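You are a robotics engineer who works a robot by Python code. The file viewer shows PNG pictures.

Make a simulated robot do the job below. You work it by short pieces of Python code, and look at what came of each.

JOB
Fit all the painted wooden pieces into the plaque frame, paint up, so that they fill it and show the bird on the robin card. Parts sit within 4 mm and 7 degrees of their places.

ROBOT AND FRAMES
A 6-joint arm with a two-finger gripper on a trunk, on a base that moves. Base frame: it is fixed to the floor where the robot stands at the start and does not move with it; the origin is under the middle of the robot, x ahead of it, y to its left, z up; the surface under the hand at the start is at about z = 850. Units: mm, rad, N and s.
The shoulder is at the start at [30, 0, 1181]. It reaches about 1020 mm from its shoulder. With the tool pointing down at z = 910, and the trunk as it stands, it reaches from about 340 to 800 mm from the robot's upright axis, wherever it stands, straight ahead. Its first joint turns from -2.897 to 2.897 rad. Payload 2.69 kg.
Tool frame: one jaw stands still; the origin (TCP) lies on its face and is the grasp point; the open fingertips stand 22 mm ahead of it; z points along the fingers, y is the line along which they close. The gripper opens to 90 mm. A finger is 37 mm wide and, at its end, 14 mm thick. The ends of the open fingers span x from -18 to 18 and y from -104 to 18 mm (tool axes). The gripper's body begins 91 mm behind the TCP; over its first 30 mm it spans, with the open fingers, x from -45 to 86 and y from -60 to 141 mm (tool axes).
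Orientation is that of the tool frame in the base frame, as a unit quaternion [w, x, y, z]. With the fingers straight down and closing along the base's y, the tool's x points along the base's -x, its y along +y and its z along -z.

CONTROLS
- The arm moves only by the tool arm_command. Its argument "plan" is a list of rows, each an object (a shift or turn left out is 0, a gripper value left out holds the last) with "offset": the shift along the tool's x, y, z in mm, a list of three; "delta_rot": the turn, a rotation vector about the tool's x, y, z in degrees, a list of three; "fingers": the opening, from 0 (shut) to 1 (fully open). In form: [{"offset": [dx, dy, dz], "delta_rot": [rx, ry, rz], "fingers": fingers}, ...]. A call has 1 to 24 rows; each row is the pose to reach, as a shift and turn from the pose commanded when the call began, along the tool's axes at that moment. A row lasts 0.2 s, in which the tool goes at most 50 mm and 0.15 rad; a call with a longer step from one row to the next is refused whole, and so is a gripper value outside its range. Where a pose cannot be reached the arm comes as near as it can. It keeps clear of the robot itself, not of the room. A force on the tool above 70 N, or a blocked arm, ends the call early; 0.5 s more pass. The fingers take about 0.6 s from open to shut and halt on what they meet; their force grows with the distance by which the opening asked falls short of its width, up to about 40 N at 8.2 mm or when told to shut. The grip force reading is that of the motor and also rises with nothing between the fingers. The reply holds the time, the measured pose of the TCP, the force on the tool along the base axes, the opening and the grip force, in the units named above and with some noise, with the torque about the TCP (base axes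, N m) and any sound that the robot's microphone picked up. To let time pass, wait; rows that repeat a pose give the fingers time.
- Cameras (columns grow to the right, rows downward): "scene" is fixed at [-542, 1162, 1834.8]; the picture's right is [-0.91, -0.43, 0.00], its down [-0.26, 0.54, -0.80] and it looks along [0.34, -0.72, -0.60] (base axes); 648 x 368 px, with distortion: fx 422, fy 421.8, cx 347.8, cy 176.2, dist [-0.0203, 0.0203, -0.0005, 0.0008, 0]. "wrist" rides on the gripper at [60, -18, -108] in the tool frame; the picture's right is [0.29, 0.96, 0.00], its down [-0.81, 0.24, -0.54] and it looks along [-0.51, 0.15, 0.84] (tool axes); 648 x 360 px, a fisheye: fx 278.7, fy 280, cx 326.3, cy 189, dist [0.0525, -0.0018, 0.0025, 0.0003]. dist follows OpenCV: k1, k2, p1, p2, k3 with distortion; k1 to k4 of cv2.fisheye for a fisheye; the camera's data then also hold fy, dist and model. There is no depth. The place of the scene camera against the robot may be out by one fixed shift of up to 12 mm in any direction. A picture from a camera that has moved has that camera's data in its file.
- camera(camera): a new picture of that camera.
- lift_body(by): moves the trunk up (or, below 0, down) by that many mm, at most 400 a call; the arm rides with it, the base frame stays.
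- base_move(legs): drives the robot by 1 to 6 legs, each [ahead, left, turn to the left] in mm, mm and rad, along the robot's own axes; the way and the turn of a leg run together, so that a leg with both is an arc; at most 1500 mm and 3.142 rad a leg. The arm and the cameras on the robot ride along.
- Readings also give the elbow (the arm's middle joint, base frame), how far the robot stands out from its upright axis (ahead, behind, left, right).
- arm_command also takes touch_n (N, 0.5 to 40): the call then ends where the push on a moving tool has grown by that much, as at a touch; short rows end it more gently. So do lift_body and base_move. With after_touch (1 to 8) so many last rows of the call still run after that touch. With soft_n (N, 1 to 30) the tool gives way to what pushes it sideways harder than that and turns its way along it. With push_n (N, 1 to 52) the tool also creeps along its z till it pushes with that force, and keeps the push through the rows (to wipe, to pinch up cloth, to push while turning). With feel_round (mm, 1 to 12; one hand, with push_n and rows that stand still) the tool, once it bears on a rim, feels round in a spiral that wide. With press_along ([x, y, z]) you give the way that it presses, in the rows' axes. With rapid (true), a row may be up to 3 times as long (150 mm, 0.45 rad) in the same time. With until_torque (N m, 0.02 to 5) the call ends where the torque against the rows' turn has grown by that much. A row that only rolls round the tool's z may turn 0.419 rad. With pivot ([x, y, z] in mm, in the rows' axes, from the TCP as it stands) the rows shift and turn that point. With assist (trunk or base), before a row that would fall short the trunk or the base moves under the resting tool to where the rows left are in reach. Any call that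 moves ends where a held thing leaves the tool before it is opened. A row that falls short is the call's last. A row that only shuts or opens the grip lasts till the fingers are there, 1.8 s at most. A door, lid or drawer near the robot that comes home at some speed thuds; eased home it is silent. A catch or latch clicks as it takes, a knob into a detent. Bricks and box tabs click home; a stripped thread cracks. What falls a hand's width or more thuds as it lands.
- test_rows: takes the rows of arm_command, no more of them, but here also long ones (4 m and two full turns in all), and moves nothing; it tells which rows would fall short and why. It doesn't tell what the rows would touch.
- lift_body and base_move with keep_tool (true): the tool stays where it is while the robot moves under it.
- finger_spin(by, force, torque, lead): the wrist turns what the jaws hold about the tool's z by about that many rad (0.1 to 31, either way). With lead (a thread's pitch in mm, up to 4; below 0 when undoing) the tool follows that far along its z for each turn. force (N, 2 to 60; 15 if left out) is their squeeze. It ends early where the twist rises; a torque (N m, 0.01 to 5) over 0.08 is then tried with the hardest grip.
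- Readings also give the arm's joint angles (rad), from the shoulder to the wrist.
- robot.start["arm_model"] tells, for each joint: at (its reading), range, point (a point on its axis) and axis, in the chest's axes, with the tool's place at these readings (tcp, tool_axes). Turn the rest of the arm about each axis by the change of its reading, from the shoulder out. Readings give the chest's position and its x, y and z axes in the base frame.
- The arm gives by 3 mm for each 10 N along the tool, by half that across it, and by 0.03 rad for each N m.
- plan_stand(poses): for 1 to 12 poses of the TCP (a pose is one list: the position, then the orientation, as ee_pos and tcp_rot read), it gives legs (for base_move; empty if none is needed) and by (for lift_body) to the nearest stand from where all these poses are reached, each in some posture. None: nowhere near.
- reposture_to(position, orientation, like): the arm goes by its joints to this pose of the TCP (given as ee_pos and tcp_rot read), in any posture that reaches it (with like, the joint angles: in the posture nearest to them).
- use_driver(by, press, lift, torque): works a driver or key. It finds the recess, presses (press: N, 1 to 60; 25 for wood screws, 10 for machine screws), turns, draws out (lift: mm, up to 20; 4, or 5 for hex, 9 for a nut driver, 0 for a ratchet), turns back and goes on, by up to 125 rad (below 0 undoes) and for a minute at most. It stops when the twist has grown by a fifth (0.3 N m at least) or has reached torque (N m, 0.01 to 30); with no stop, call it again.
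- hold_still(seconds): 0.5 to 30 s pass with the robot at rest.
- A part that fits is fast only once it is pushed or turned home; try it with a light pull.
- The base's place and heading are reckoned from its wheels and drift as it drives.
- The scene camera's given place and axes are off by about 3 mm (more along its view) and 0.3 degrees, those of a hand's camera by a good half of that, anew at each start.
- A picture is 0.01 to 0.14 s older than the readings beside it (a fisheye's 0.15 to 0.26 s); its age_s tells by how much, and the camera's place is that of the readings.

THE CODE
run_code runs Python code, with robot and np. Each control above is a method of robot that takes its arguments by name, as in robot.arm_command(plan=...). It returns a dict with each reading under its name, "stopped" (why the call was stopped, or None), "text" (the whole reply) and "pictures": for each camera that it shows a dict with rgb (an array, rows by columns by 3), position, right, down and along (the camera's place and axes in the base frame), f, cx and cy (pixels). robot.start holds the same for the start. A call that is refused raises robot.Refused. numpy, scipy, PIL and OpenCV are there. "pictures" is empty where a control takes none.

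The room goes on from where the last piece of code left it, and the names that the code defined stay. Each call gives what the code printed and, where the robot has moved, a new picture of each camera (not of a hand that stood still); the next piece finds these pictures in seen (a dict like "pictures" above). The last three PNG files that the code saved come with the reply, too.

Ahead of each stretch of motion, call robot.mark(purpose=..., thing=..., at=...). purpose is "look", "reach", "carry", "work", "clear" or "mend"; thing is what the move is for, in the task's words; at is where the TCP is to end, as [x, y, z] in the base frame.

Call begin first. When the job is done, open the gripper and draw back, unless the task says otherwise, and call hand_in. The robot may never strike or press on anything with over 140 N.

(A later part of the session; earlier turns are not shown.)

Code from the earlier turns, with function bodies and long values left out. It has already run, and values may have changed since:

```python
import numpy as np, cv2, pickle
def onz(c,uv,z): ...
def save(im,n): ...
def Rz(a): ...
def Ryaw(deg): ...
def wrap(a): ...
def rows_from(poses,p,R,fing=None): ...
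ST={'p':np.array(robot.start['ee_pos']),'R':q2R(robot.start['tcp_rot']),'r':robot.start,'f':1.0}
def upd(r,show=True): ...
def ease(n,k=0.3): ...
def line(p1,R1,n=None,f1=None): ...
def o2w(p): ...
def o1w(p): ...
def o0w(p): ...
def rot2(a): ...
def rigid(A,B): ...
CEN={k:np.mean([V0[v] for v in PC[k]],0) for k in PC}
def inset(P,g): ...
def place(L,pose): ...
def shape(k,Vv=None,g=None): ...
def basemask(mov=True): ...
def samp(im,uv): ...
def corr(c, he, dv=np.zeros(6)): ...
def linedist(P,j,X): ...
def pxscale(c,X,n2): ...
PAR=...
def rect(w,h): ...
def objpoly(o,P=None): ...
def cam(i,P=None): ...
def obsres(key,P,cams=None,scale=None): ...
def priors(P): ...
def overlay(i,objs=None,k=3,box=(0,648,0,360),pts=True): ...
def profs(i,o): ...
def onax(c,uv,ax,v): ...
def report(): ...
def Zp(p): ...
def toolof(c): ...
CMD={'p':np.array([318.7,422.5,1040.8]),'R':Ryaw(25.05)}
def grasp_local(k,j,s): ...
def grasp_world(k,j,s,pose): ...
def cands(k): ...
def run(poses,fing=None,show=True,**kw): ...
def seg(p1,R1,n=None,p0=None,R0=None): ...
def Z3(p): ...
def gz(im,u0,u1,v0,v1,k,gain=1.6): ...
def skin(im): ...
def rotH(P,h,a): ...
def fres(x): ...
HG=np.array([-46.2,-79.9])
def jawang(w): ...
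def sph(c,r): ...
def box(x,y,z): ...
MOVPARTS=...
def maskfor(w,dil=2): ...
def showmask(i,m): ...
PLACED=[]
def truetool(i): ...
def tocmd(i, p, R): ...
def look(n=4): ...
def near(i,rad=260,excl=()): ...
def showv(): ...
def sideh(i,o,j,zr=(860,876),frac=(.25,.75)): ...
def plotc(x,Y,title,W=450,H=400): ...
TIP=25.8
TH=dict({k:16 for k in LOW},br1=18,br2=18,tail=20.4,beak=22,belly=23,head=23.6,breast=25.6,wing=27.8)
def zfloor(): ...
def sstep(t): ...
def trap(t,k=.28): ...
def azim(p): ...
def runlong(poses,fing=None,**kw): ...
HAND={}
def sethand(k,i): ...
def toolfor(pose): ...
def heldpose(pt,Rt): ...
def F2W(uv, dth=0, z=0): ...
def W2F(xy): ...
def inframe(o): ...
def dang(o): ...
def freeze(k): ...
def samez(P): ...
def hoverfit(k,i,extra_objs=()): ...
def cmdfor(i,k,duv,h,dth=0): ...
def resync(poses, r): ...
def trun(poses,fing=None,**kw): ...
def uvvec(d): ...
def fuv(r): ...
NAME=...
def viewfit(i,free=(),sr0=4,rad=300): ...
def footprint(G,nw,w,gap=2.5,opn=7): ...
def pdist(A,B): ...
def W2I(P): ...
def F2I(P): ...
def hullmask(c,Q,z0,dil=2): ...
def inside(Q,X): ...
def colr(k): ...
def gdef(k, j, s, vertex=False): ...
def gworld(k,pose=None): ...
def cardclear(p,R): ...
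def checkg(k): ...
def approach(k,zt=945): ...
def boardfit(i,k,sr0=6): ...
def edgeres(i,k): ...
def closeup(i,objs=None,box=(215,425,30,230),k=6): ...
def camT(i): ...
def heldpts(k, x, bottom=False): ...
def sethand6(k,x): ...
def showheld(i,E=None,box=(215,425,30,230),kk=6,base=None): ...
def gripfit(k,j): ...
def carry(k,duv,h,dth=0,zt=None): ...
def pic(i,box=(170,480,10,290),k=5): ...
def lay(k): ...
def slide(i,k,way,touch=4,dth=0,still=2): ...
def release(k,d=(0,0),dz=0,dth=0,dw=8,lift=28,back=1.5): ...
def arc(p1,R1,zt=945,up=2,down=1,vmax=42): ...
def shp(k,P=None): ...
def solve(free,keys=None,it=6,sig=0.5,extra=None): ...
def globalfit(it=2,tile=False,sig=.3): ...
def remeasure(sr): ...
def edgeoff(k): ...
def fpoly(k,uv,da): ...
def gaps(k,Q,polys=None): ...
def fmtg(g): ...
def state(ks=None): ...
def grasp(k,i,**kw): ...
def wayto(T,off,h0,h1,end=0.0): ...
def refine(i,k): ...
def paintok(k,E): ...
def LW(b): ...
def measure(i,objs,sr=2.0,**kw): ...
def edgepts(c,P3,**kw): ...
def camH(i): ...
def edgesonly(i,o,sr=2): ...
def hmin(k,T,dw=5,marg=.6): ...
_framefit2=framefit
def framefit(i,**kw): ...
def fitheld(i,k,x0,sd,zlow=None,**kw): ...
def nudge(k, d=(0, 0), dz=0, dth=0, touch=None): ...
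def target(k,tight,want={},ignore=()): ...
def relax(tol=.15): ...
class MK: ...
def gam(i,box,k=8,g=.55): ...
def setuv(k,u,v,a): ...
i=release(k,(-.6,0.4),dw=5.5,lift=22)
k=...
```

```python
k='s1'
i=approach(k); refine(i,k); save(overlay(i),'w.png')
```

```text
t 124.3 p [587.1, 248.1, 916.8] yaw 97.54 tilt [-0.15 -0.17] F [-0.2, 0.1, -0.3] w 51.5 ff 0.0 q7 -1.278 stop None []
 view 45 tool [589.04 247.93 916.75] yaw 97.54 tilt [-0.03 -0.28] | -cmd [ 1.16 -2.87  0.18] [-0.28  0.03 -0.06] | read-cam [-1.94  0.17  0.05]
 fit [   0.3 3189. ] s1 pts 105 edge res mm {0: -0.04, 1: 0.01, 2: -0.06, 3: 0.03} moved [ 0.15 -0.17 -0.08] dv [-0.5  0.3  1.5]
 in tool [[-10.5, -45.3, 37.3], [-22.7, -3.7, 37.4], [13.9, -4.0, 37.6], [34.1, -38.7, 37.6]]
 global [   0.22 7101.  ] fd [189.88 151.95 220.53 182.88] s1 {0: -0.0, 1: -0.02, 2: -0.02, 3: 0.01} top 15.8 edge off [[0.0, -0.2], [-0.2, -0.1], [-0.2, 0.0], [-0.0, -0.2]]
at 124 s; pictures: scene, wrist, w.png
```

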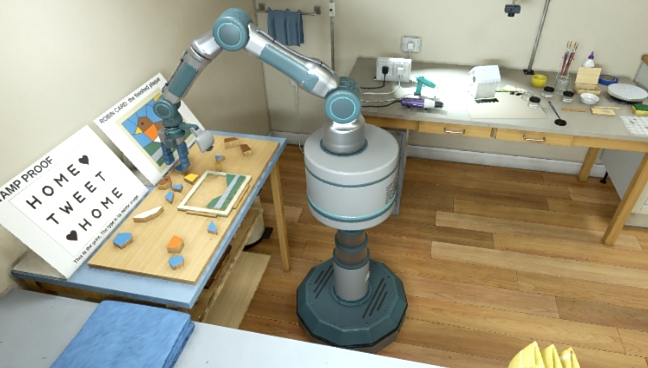

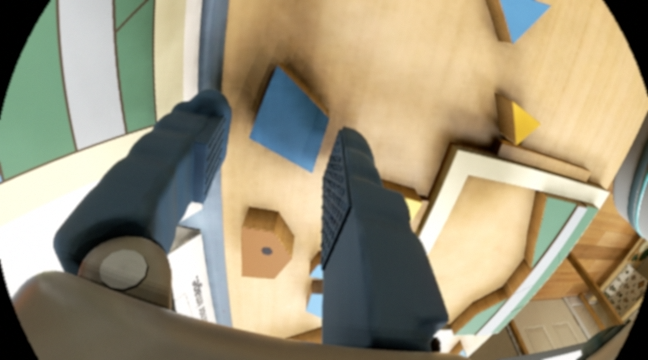

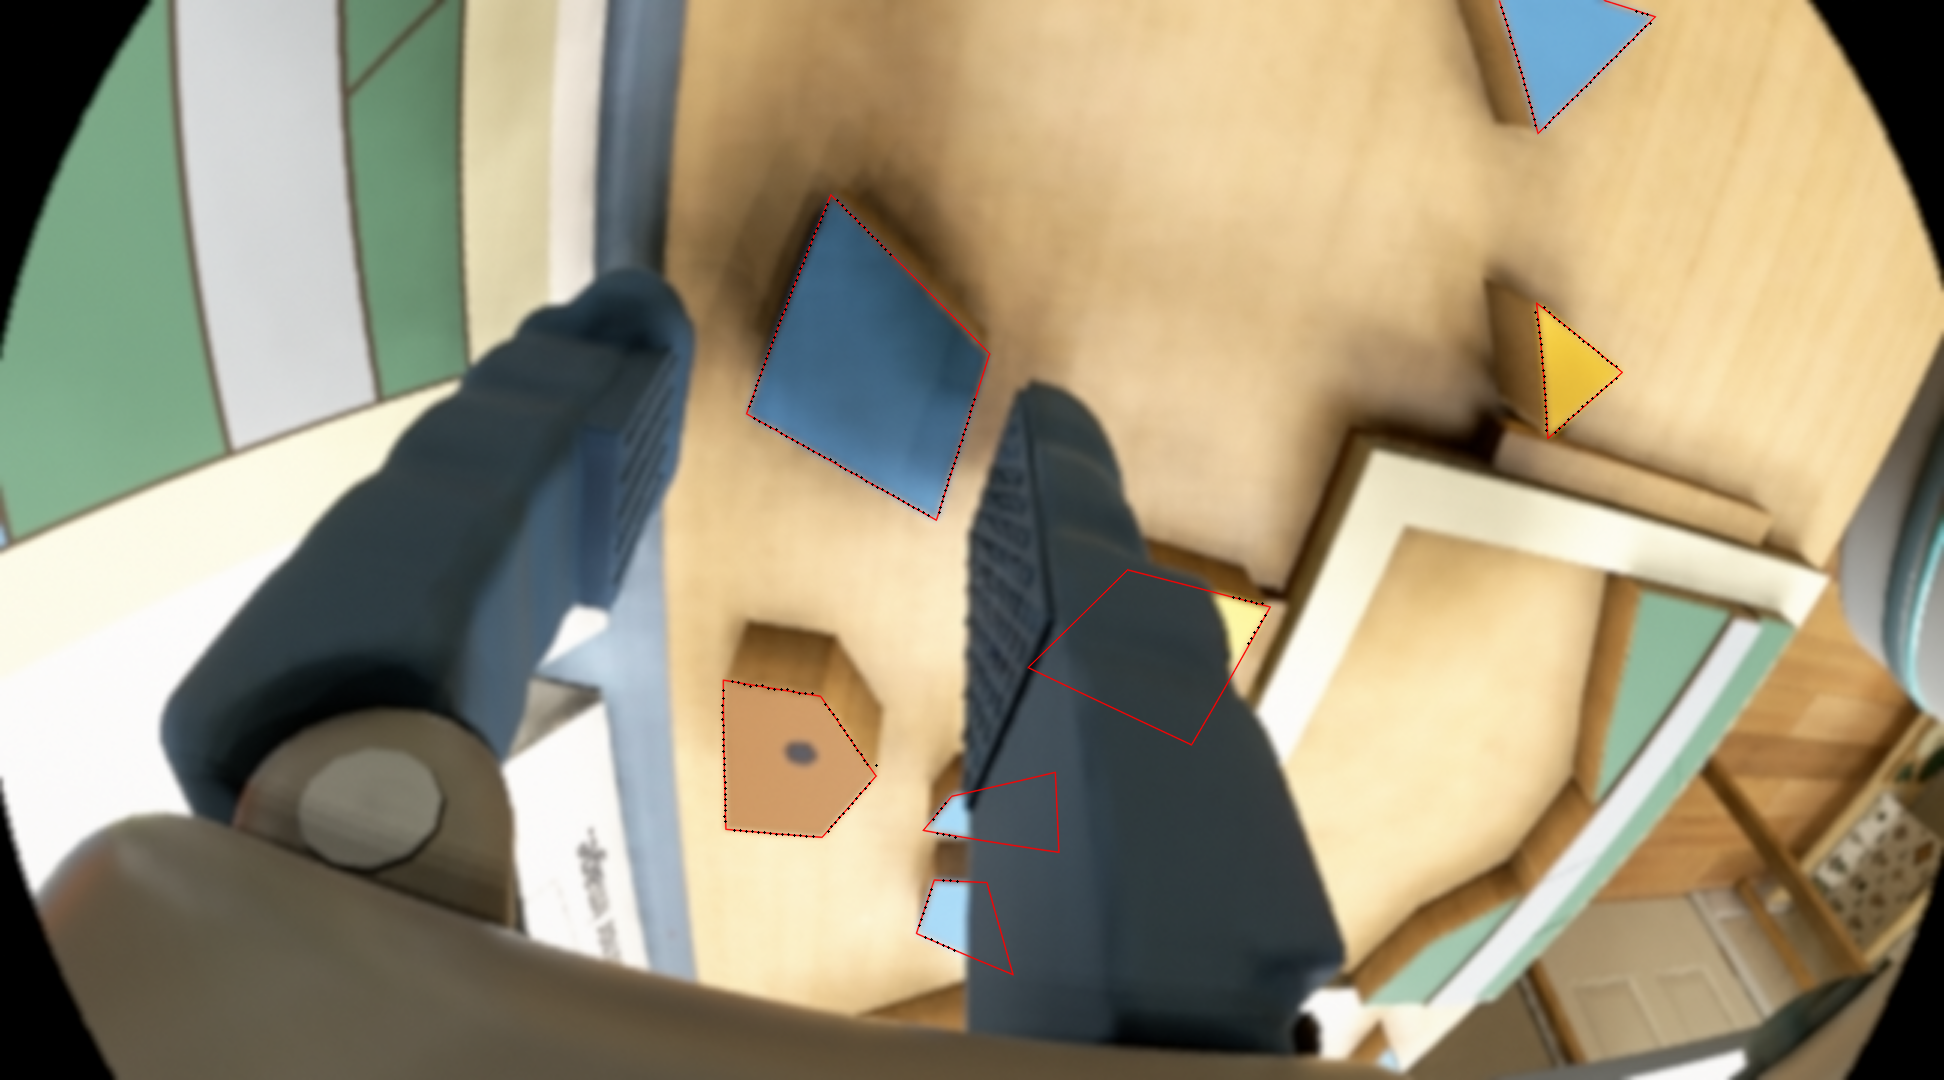

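```python
c=cam(i)
px=np.array([[603,10],[597,130],[596,250],[610,628],[540,665],[605,703],[645,950]])/3
for z in(850,855,):
    X=onz(c,px,z); print(z,X[:,:2].round(0).tolist(),(X[:,:2]@[.97,.244]).round(0))
px=np.array([[688,10],[668,200],[665,550],[695,970]])/3; X=onz(c,px,864); print('board edge',X[:,:2].round(0).tolist(),(X[:,:2]@[.97,.244]).round(0))
G,psi,nw,w=gworld(k); R=Ryaw(psi); p=np.r_[G+nw*1.6,PAR['p_s1'][3]+11]
pts=np.vstack([rotH(P,HG,jawang(51.5)) for P in MOVPARTS])@R.T+p
d=708+(pts[:,2]-864)*.577-pts[:,:2]@[.97,.244]; print(d.min(),pts[d.argmin()],(pts[:,:2]@[.97,.244]).max())
```

```text
850 [[694.0, 205.0], [687.0, 229.0], [680.0, 255.0], [654.0, 356.0], [673.0, 380.0], [651.0, 386.0], [617.0, 522.0]] [723. 722. 721. 721. 746. 726. 726.]
855 [[691.0, 204.0], [685.0, 228.0], [678.0, 253.0], [653.0, 352.0], [671.0, 375.0], [650.0, 380.0], [617.0, 513.0]] [721. 720. 719. 719. 743. 723. 723.]
board edge [[671.0, 199.0], [663.0, 235.0], [642.0, 314.0], [596.0, 500.0]] [699. 700. 699. 700.]
10.885948231731732 [657.68 270.62 875.9 ] 707.2242717201062
at 124 s; pictures: none, as the robot has not moved
```

```python
def cardclear(p,R):
    B=np.vstack([box((-45,86),(-60,40),(-91,)),box((-35,35),(40,141),(-91,)),box((-20,20),(-75,18),(20,))])@R.T+p
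    return (722+(B[:,2]-864)*.577-B[:,:2]@[.97,.244]).min()
j=grasp(k,i,ztop=11,gap=1.6,sq=3.5)
```

```text
t 126.5 p [589.0, 251.4, 890.6] yaw 97.62 tilt [-0.01  0.16] F [0.7, -1.0, 2.0] w 40.5 ff 11.8 q7 -1.285 stop None []
 view 46 tool [590.73 250.74 889.64] yaw 97.56 tilt [-0.08  0.1 ] | -cmd [ 1.15 -2.7  -0.6 ] [-0.22  0.21  0.05] | read-cam [-1.73  0.66  0.96]
 held [ 0.08 54.  ] {0: 0.0, 3: -0.0} in tool [[-7.3, -40.9, 8.6], [-18.9, 0.8, 8.7], [17.4, 0.4, 8.6], [37.2, -34.7, 8.5]]
 grip: rms 0.13 n 58 t [ -4.7  -20.06  -7.82] roll,pitch [-1.9 -0.1] sd [0.45 0.14 0.55] [0.5 0.9 1.1] top z [7.1 8.4 8.5 7.4]
at 127 s; pictures: scene, wrist, w.png
```

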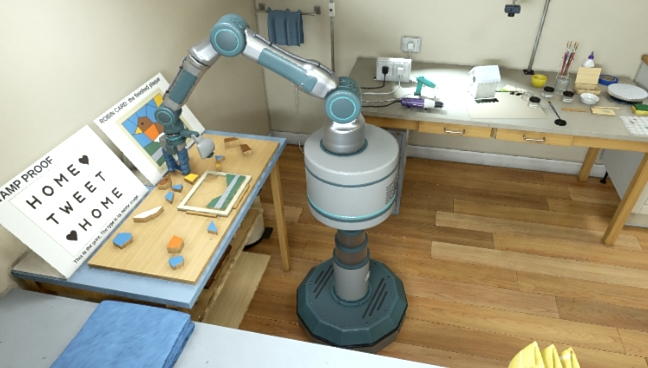

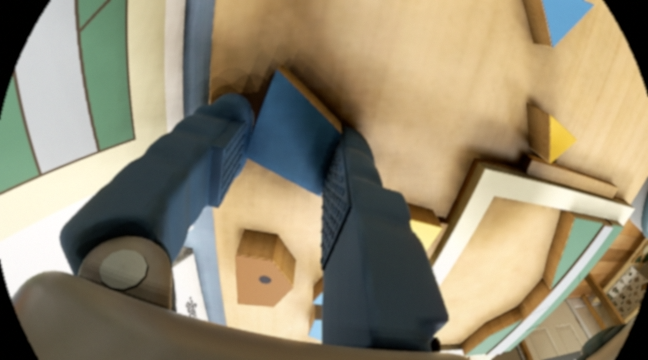

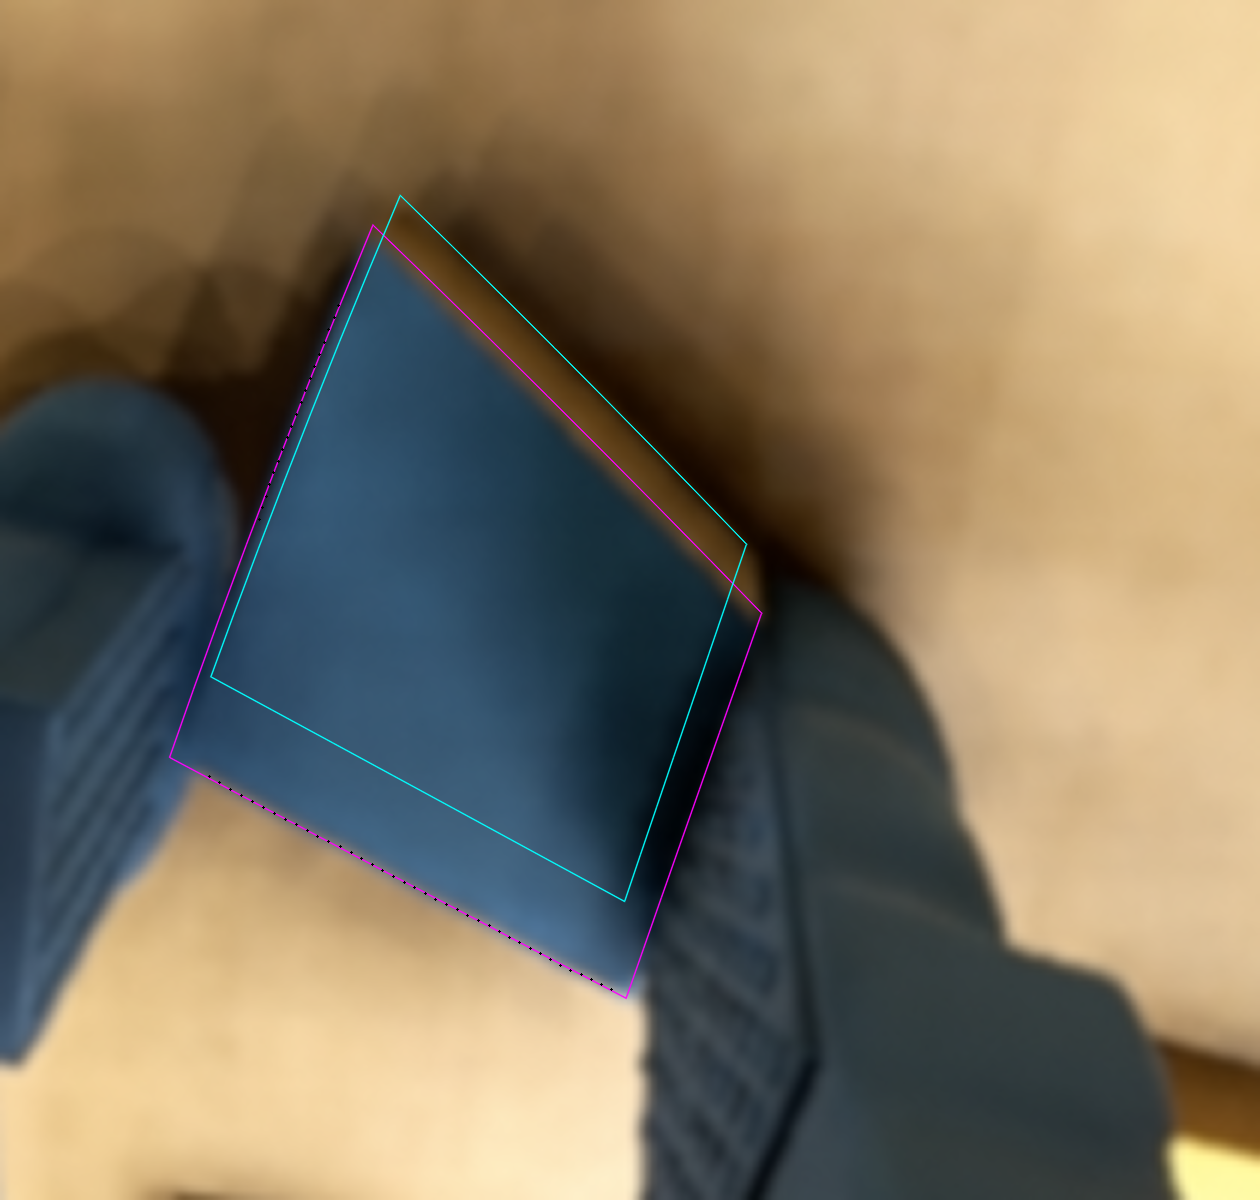

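```python
_pk=paintok
def paintok(k,E):
    if k.split('@')[0] in('s1','s2','s3','s4','s5','s6','s7'):
        r,g,b=E[:,4:7].T; return (b>r*1.25)&(b>45)
    return _pk(k,E)
def regrip(k,j,sd=(2,2,2,.1,.08,.02),zlow=None):
    pt,Rt=truetool(j); zl=(PAR['fr'][3]-13.9)-pt[2] if zlow is None else zlow
    x,e,E,s=fitheld(j,k,HAND['x'].copy(),np.array(sd),zl,srs=(4,3,2,1.5)); sethand6(k,x); HAND['E']=E
    print(' grip: rms %.2f n %d'%(e,len(E)),'t',x[:3].round(2),'yaw,roll,pitch',np.degrees(x[3:]).round(1),'top z',(-heldpts(k,x)[:,2]).round(1)); save(showheld(j,E),'w.png')
regrip(k,j)
```

```text
 grip: rms 0.13 n 101 t [ -4.14 -20.19  -8.15] yaw,roll,pitch [80.8 -0.9  1.9] top z [8.2 9.2 8.  6.9]
at 127 s; pictures: w.png
```

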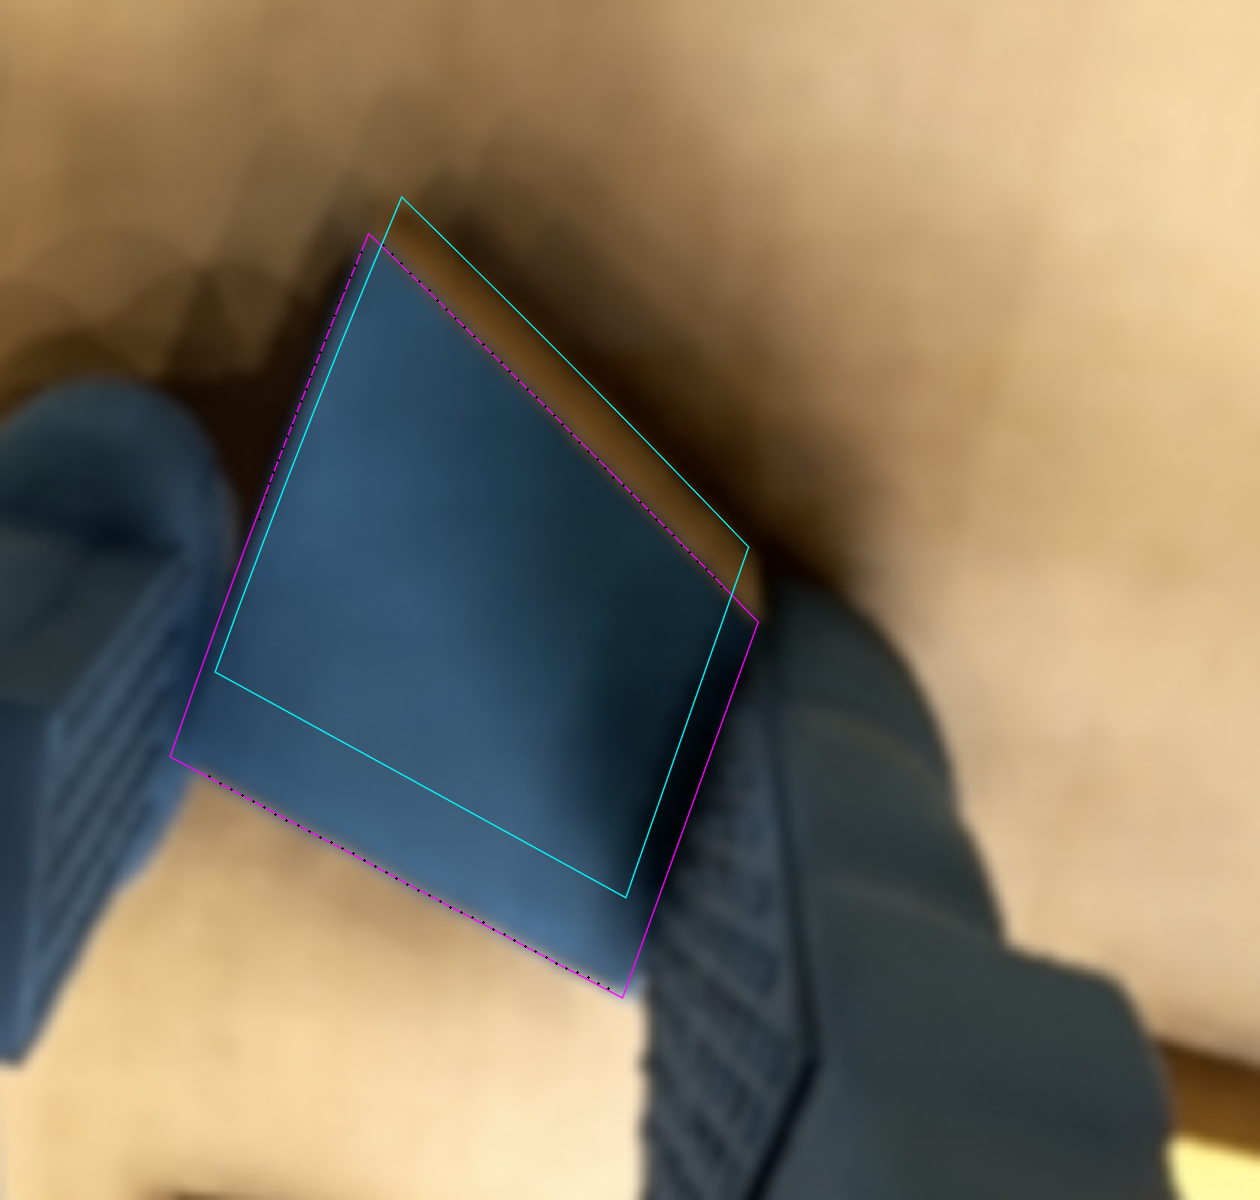

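```python
HAND['x'][5]=0; regrip(k,j,sd=(2,2,2,.1,.08,.01),zlow=-25.4)
T=target(k,[0,3],{3:.3,0:.1}); off=np.array([3,3])
i=carry(k,T[:2]+off,20,T[2]); pic(i)
T=target(k,[0,3],{3:.3,0:.1}); hm=hmin(k,T,marg=.4)
```

```text
grip: rms 0.13 n 102 t [ -3.78 -20.38  -9.32] yaw,roll,pitch [80.9 -1.3  0.3] top z [8.9 9.9 9.7 8.8]
 target s1 [ 0.05 -0.15 -0.47] 0-g4:0.0/0.2 3-wall:0.4/0.2
t 131.2 p [390.8, 353.1, 917.5] yaw -157.51 tilt [-0.04  0.22] F [-0.9, 0.3, 0.1] w 40.5 ff 11.8 q7 -2.766 stop None []
 view 47 tool [393.5  353.67 917.43] yaw -157.64 tilt [0.04 0.21] | -cmd [ 1.18 -1.19  0.48] [ 0.21 -0.04 -0.44] | read-cam [-2.7  -0.57  0.07]
 frame fit [  0.44 462.  ] dv [ 0.8  0.7 -0.3] [ 0.05 -0.07  0.07]
  g1 [0.8 0.1] -0.0°(41); g3 [0.3 0. ] -0.1°(3); g2 [0.5 0.2] -0.1°(11); br1 [ 0.5 -0.4] -0.1°(92); br2 [ 0.  -0.2] 0.0°(18); g5 [0.6 1. ] -0.1°(56)
  held s1 rms 0.13 n 104 slip [ 0.02 -0.01  0.1 ] roll,pitch [-1.1 -0.3] | underside uv [4.07 4.84] ang -0.89 above floor 20.4
  gaps 0-g4:5.6/5.5 3-wall:4.6/4.1
 target s1 [ 0.05 -0.15 -0.47] 0-g4:0.0/0.2 3-wall:0.4/0.2
 hmin moving 3.3 fixed 0.1
at 131 s; pictures: scene, wrist, w.png
```

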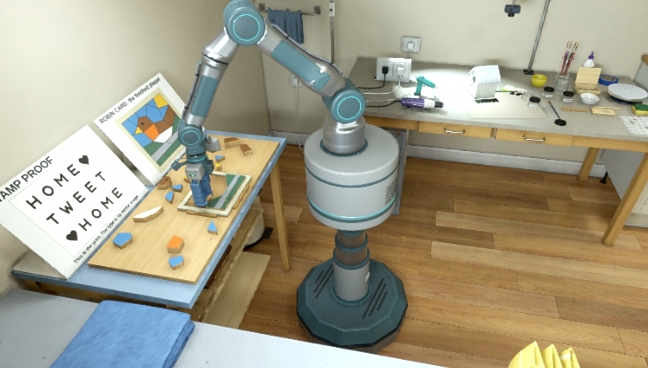

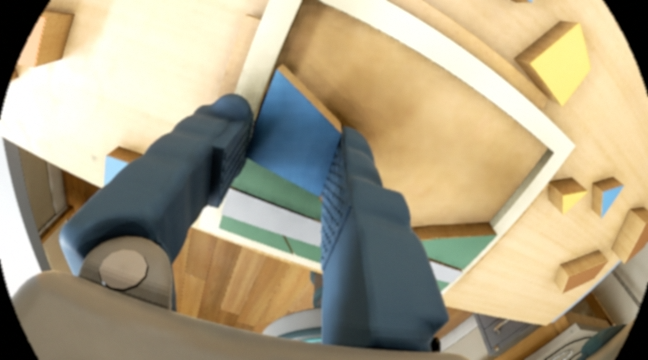

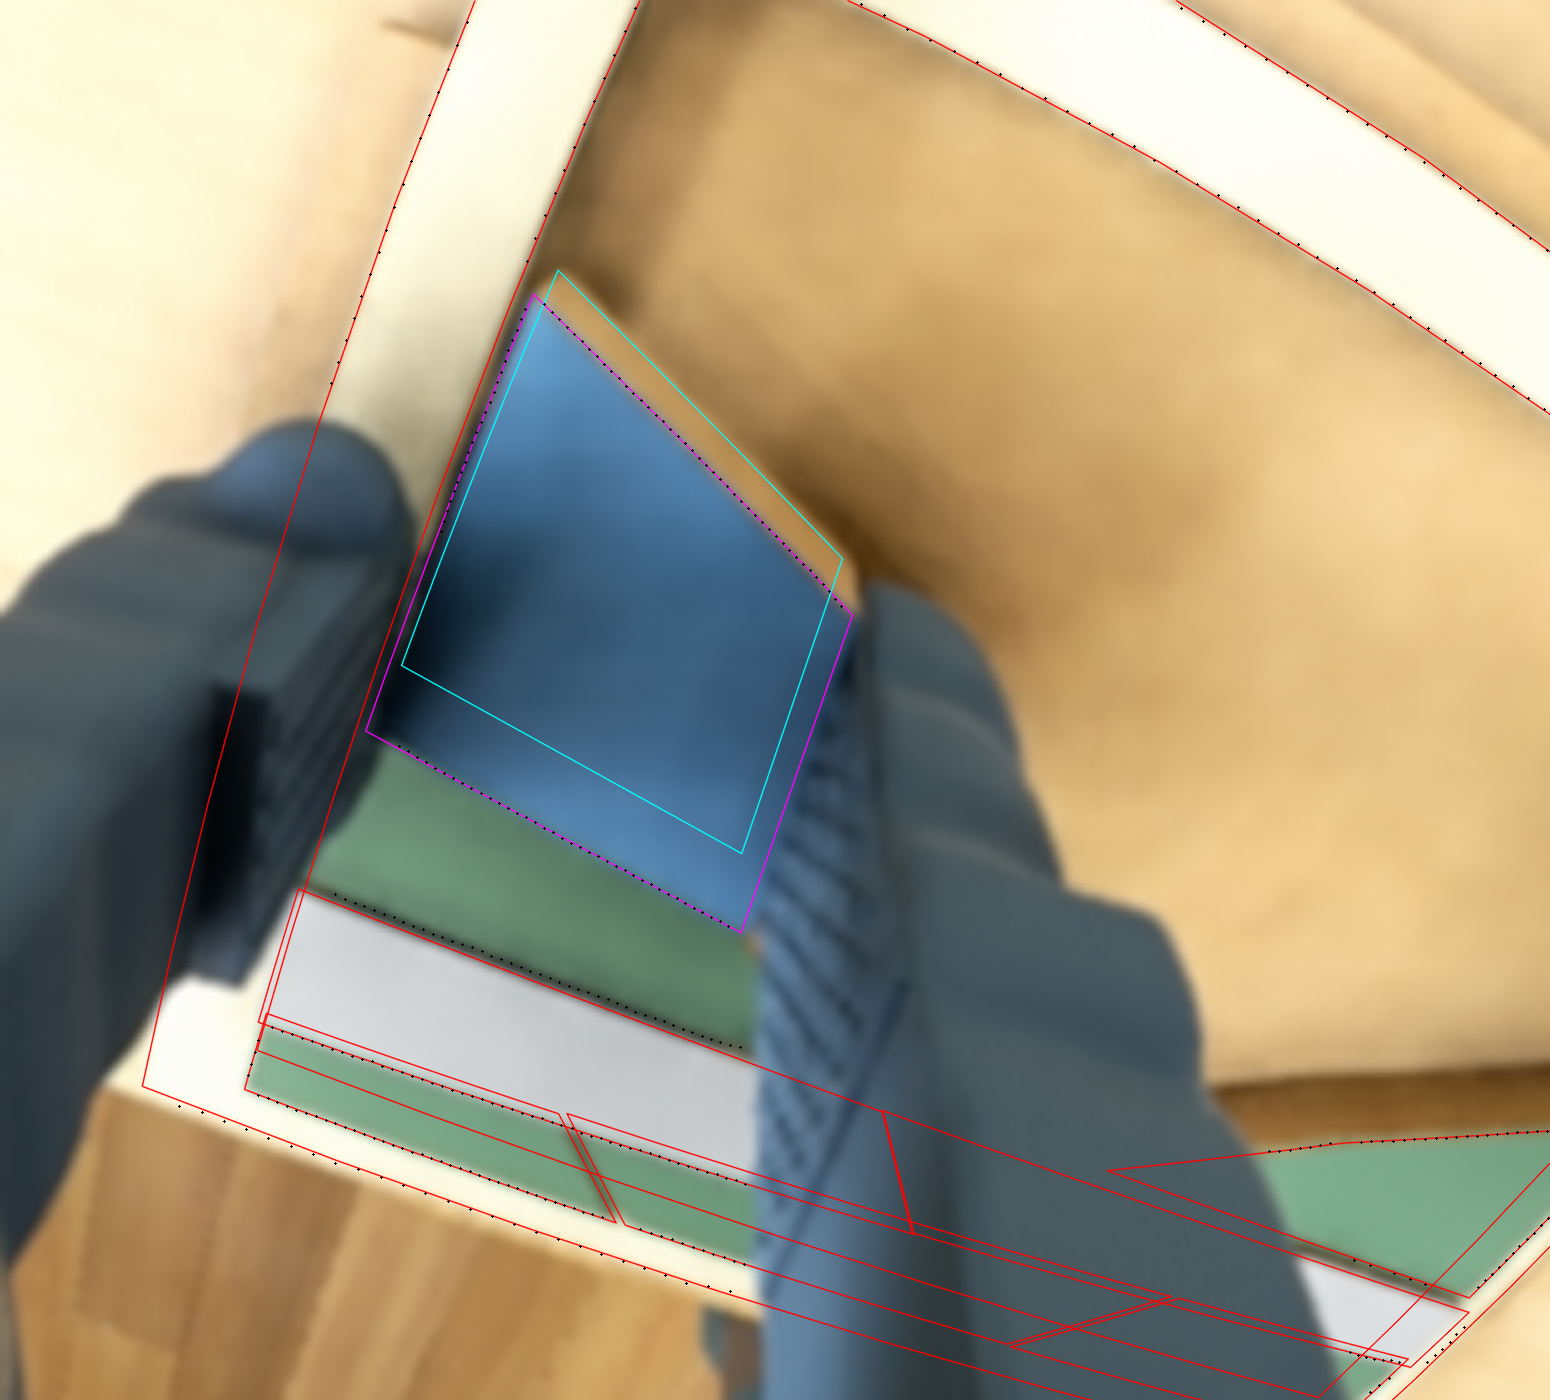

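```python
T2=T+[-.3,-.4,0]
i=slide(i,k,wayto(T2,[3.5,4.0],20.4,hm+.3,0),still=1); pic(i)
```

```text
t 132.6 p [389.3, 355.1, 907.6] yaw -157.04 tilt [-0.07 -0.25] F [0.4, -0.5, 0.9] w 40.5 ff 11.9 q7 -2.752 stop stopped in row 4: the force on the tool changed by as much as was asked; the commanded pose now lies on the row's line, as far along as the tool got []
    t: 132.6
  F uvz [0.58 0.27 0.9 ] T [0.03, 0.0, 0.04]
 view 48 tool [392.49 356.92 907.32] yaw -157.12 tilt [ 0.17 -0.22] | -cmd [ 1.54  1.52 -0.14] [ 0.04 -0.28 -0.34] | read-cam [-3.19 -1.82  0.28]
 frame fit [  0.43 472.  ] dv [-0.5 -0.2 -0.5] [ 0.08 -0.12  0.02]
  g1 [0.7 0.3] -0.0°(44); g3 [0.1 0. ] -0.1°(4); g2 [0.5 0.4] -0.1°(9); br1 [ 0.2 -0.3] -0.1°(98); br2 [ 0.3 -0.2] 0.0°(17); g5 [0.4 1.1] -0.0°(56)
  held s1 rms 0.30 n 107 slip [ 0.19  0.29 -0.11] roll,pitch [-1.6 -0.5] | underside uv [1.36 2.87] ang -0.44 above floor 9.6
  gaps 0-g4:3.2/3.4 3-wall:1.7/1.5
at 133 s; pictures: scene, wrist, w.png
```

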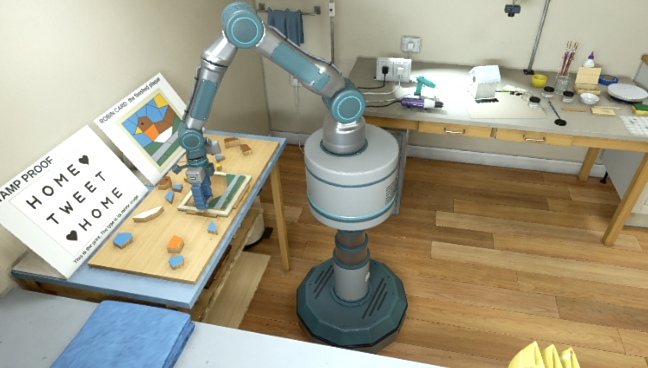

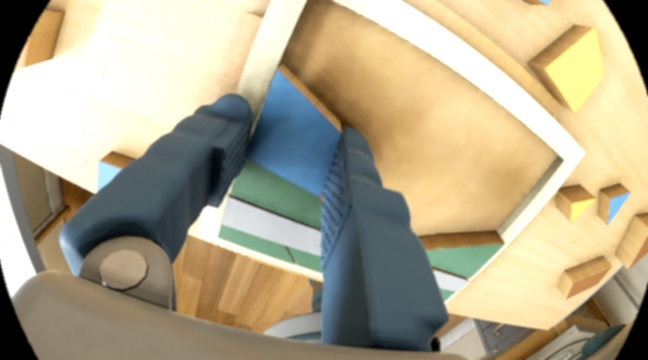

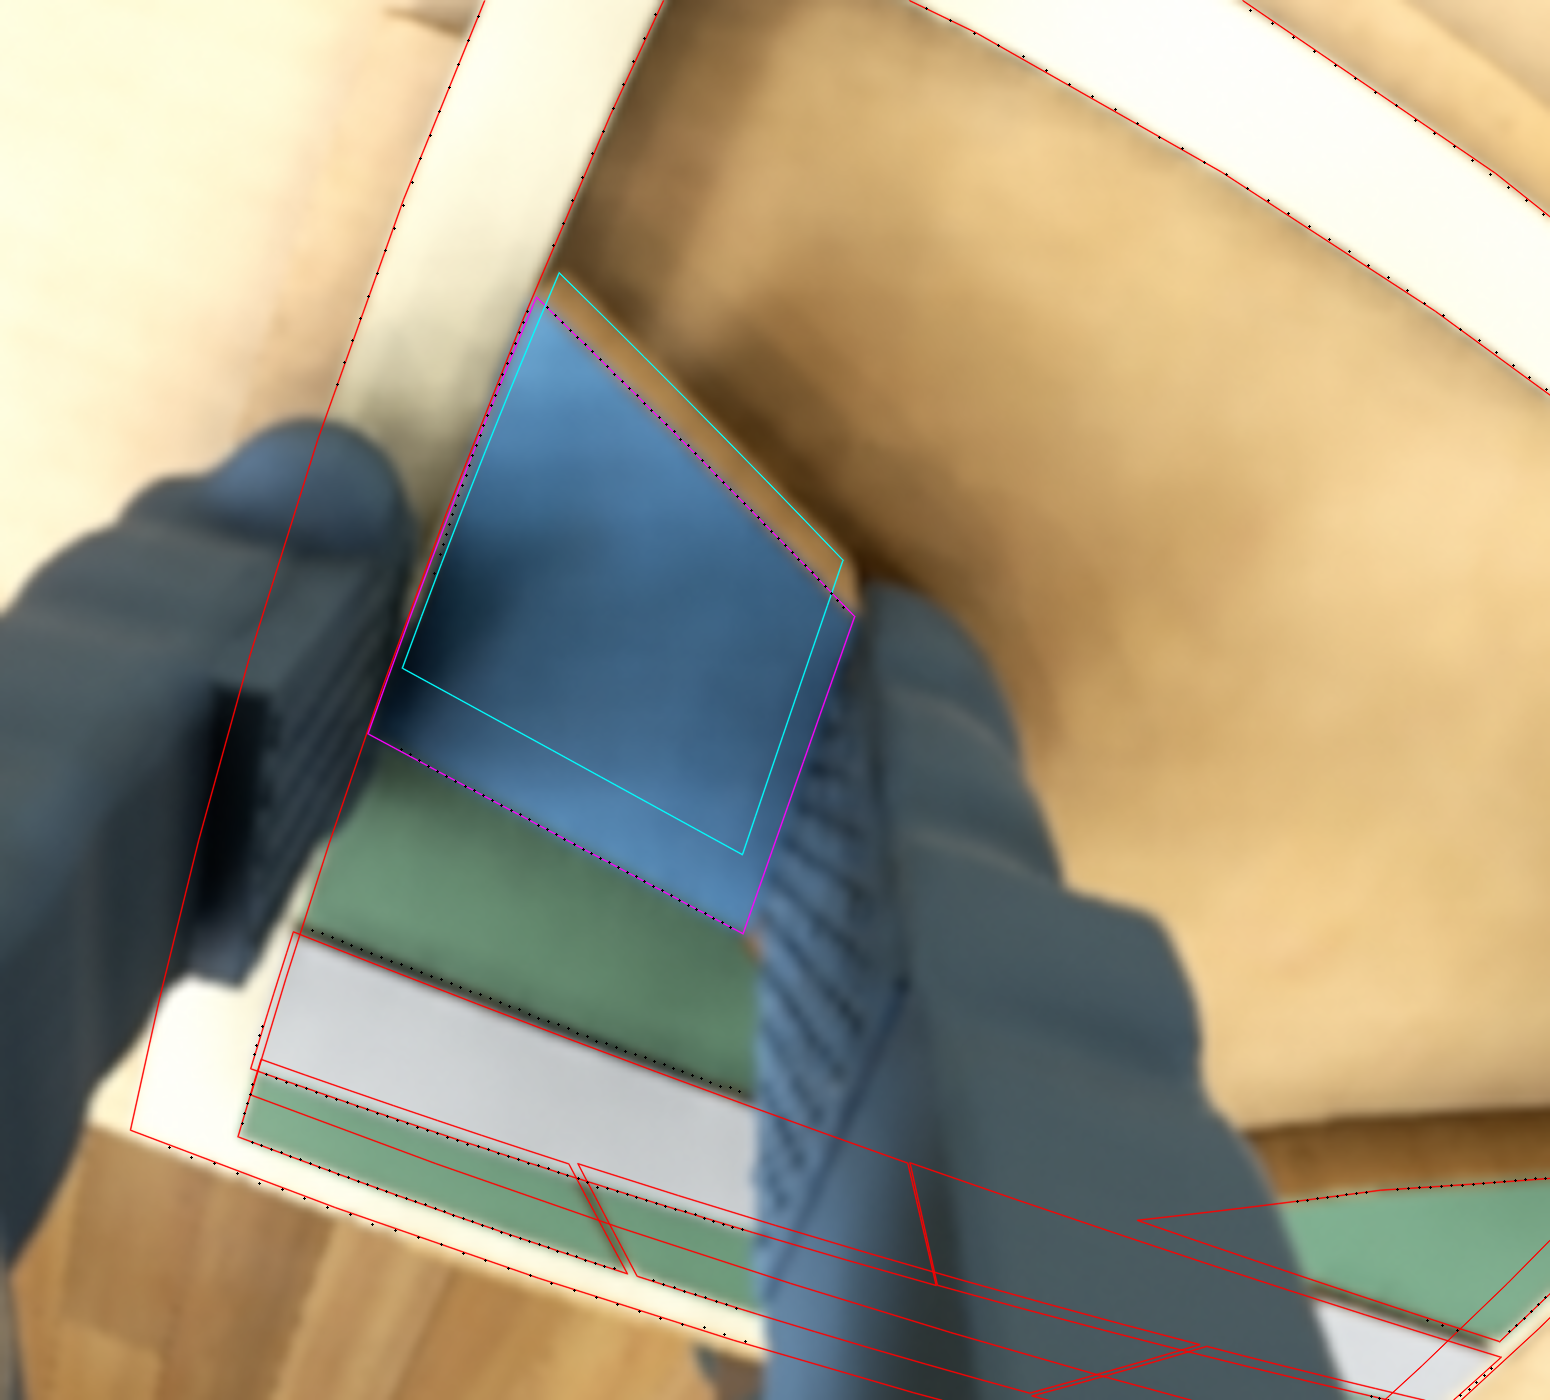

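```python
def barpts(ww):
    K=rotH(np.array([0,-45.5,11.2]),HG,jawang(ww)); a=np.radians(np.arange(0,181,6))
    return np.array([K+[x,10.1*np.cos(t),10.1*np.sin(t)] for x in np.linspace(-18.5,18.5,14) for t in a if 10.1*np.cos(t)<9.6])
def tippts(): return np.array([(x,y,TIP-max(0,abs(x)-11)*.4-max(0,y-8)*.5) for x in np.linspace(-18.5,18.5,14) for y in(1.2,3,5,8,11,14)])
def hmin(k,T,dw=5,marg=.6,show=True):
    pt,Rt=toolfor(F2W(CEN[k]+T[:2],np.radians(T[2]),zfloor()+TH[k])); w=ST['r']['width']; out=[]; who=[]
    for P in(np.vstack([barpts(w),barpts(w+dw)]),tippts()):
        X=P@Rt.T+pt; top=np.full(len(X),zfloor()); uv=W2F(X); FW,FH=PAR['fd'][:2]; nm=np.array(['floor']*len(X),object)
        m=(uv[:,0]<0)|(uv[:,0]>FW)|(uv[:,1]<0)|(uv[:,1]>FH); top[m]=PAR['fr'][3]; nm[m]='rim'
        for o in PLACED: m=inside(objpoly(o)[:,:2],X); top[m]=PAR['p_'+o][3]; nm[m]=o
        out.append((top-X[:,2]).max()); who.append(nm[(top-X[:,2]).argmax()])
    if show: print(' hmin moving %.1f (%s) fixed %.1f (%s)'%(out[0],who[0],out[1],who[1]))
    return max(0.3,max(out)+marg)
hmin(k,np.r_[HAND['uv'],HAND['da']]); hmin(k,T)
i=nudge(k,(-.8,-3.4),dz=0,touch=4); pic(i)
```

```text
hmin moving 9.3 (g4) fixed -0.2 (floor)
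 hmin moving 7.9 (g4) fixed -0.2 (floor)
t 133.5 p [386.6, 354.3, 906.6] yaw -157.04 tilt [-0.07 -0.25] F [-0.6, 0.3, -0.3] w 40.5 ff 11.7 q7 -2.747 stop None []
  F uvz [-0.44 -0.51 -0.3 ] T [-0.01, 0.03, 0.02]
 view 49 tool [389.73 354.89 906.13] yaw -157.04 tilt [ 0.11 -0.31] | -cmd [ 2.27 -0.45 -1.33] [-0.05 -0.22 -0.26] | read-cam [-3.13 -0.59  0.47]
 frame fit [  0.42 472.  ] dv [-0.6  0.9  0.6] [ 0.07 -0.24 -0.07]
  g1 [0.7 0.4] -0.1°(44); g3 [-0.  0.] -0.1°(5); g2 [0.5 0.4] -0.1°(9); br1 [ 0.1 -0.2] -0.2°(95); br2 [ 0.5 -0.2] 0.0°(22); g5 [0.3 1. ] -0.0°(58)
  held s1 rms 0.26 n 108 slip [ 0.01  0.03 -0.  ] roll,pitch [-1.6 -0.5] | underside uv [1.65 0.1 ] ang -0.43 above floor 9.4
  gaps 0-g4:0.5/0.7 3-wall:2.0/1.8
at 134 s; pictures: scene, wrist, w.png
```

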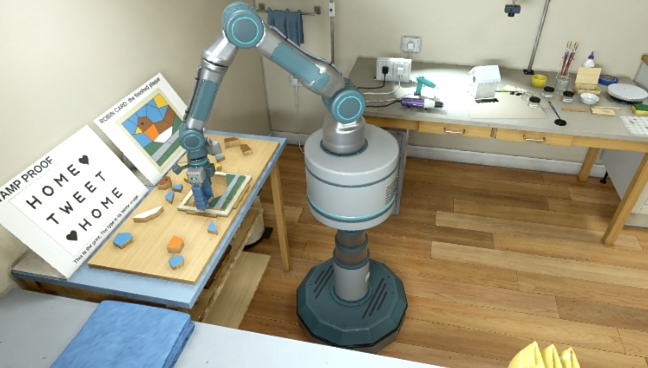

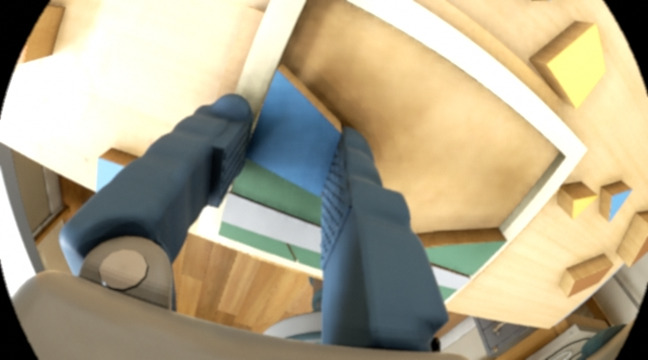

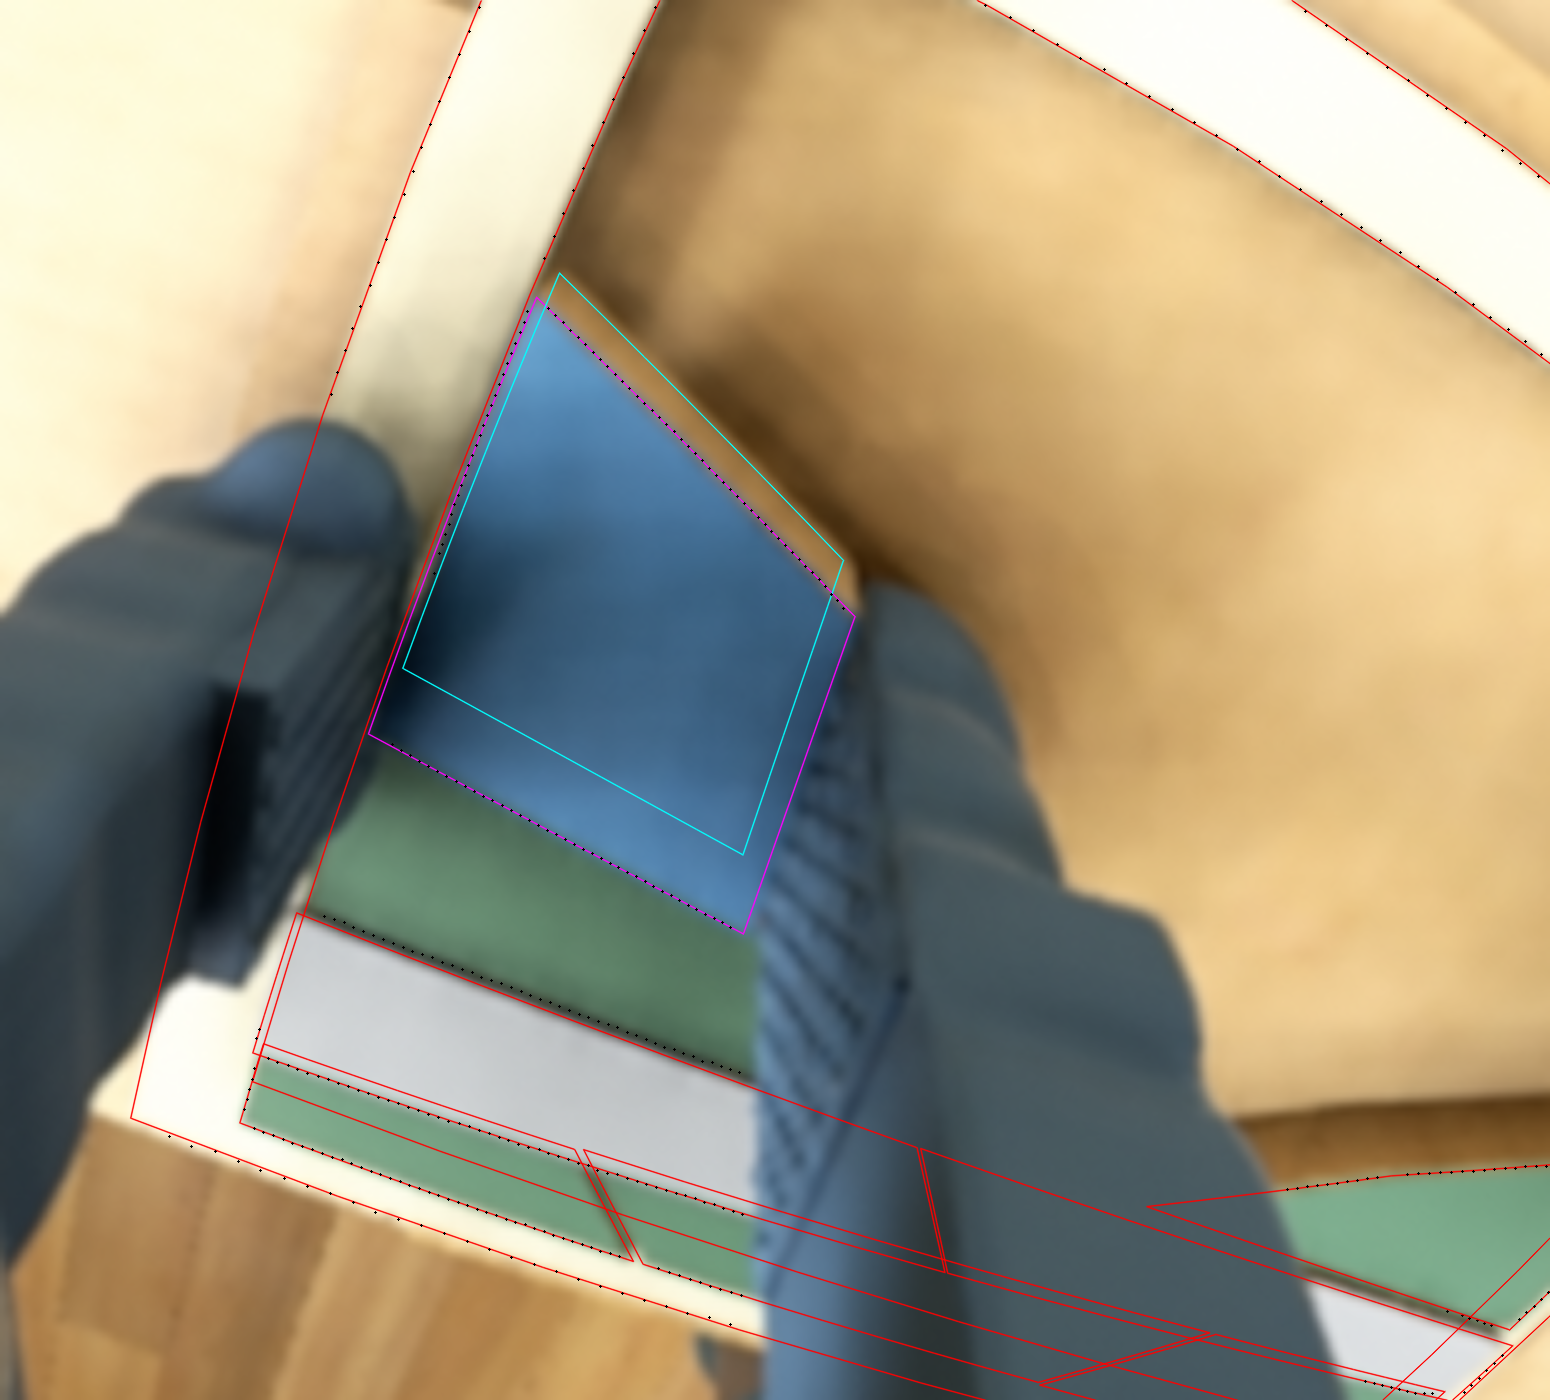

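```python
def release(k,d=(0,0),dz=0,dth=0,dw=5.5,lift=22,back=1.5,push=None,pz=0):
    w=ST['r']['width']; f=min(1,(w+dw)/90); f0=ST['f']
    p=CMD['p']+uvvec(d)+[0,0,dz]; R=Rz(np.radians(dth))@CMD['R']; y=R[:,1].copy(); y[2]=0
    pre=[(p,R)]*2 if np.linalg.norm(np.r_[d,dz,dth])>0 else []
    uv=HAND['uv']+d; da=HAND['da']+dth
    if pre or push is not None:
        poses=list(pre); fg=[f0]*len(pre)
        if push is not None:
            q=p+uvvec(push)+[0,0,pz]; poses+=[(p,R),(p,R),((p+q)/2,R),(q,R),(q,R)]; fg+=[f]*5; p=q; uv=uv+np.array(push)*.6
        robot.mark(purpose='carry',thing=NAME[k],at=p.tolist()); r=run(poses,fg); print('  F uvz',fuv(r))
    poses=[(p,R)]*(push is None)+[(p+y*back*.6,R),(p+y*back+[0,0,lift*.15],R),(p+y*back+[0,0,lift*.6],R),(p+y*back+[0,0,lift*.95],R),(p+y*back+[0,0,lift],R),(p+y*back+[0,0,lift],R)]
    robot.mark(purpose='clear',thing=NAME[k],at=poses[-1][0].tolist())
    r=run(poses,[f]*len(poses)); HAND.clear(); PLACED.append(k); PAR['p_'+k]=F2W(CEN[k]+uv,np.radians(da),zfloor()+TH[k])
    i=look(6); PAR['v%d'%i]=PAR['v%d'%(i-1)].copy(); framefit(i,sr0=4); framefit(i,sr0=2.5); return i
# pieces that are boxed in keep their pose in the fits
FIXED={'g1':(.8,-.1,-.1),'g2':(.5,-.1,0),'g3':(.3,0,-.1),'br1':(.4,-.45,-.1),'br2':(-.1,-.25,0)}
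for o,v in FIXED.items(): setuv(o,*v)
def framefit(i,**kw):
    kw.setdefault('psd',(.3,.3,.003)); kw.setdefault('free',[o for o in PLACED if o not in FIXED]); _framefit2(i,**kw)
i=release(k,(-.9,-.6),push=(-1.6,-.2)); pic(i); state(['g4','g5','s1'])
```

```text
t 135.2 p [385.8, 356.8, 907.3] yaw -157.04 tilt [-0.07 -0.25] F [0.3, -0.5, -1.0] w 45.7 ff 0.1 q7 -2.742 stop None []
  F uvz [ 0.56  0.17 -1.  ]
t 136.5 p [386.4, 354.8, 928.7] yaw -157.04 tilt [-0.07 -0.25] F [0.7, -0.5, -0.4] w 45.7 ff 0.1 q7 -2.747 stop None []
 view 50 tool [388.58 355.91 928.58] yaw -157.12 tilt [ 0.11 -0.38] | -cmd [ 1.92 -0.28 -0.88] [-0.13 -0.23 -0.34] | read-cam [-2.18 -1.11  0.12]
 frame fit [  0.37 644.  ] dv [-1.3 -0.7 -0.4] [ 0.21 -0.22  0.1 ]
  g1 [ 0.8 -0.1] -0.1°(41); g3 [0.3 0. ] -0.1°(6); g2 [ 0.5 -0.1] 0.0°(8); br1 [ 0.4 -0.5] -0.1°(96); br2 [-0.1 -0.3] 0.0°(15); g4 [0.3 0.4] -0.2°(51); g5 [0.5 1. ] 0.0°(59); s1 [-0.1  0.8] -0.2°(133)
 frame fit [  0.37 643.  ] dv [-0.8 -0.4 -0.7] [ 0.14 -0.1   0.05]
  g1 [ 0.8 -0.1] -0.1°(41); g3 [0.3 0. ] -0.1°(5); g2 [ 0.5 -0.1] 0.0°(8); br1 [ 0.4 -0.5] -0.1°(96); br2 [-0.1 -0.3] 0.0°(16); g4 [0.2 0.8] -0.1°(50); g5 [0.6 1. ] 0.1°(59); s1 [-0.1  1. ] -0.1°(133)
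   g4 [0.2 0.8] -0.1° 0-br1:1.2/1.3 2-s1:0.4/0.0 3-wall:0.5/0.3
   g5 [0.6 1. ] 0.1° 0-br2:1.6/1.4 1-wall:0.7/0.5
   s1 [-0.1  1. ] -0.1° 0-g4:0.0/0.4 3-wall:0.1/0.2
at 137 s; pictures: scene, wrist, w.png
```

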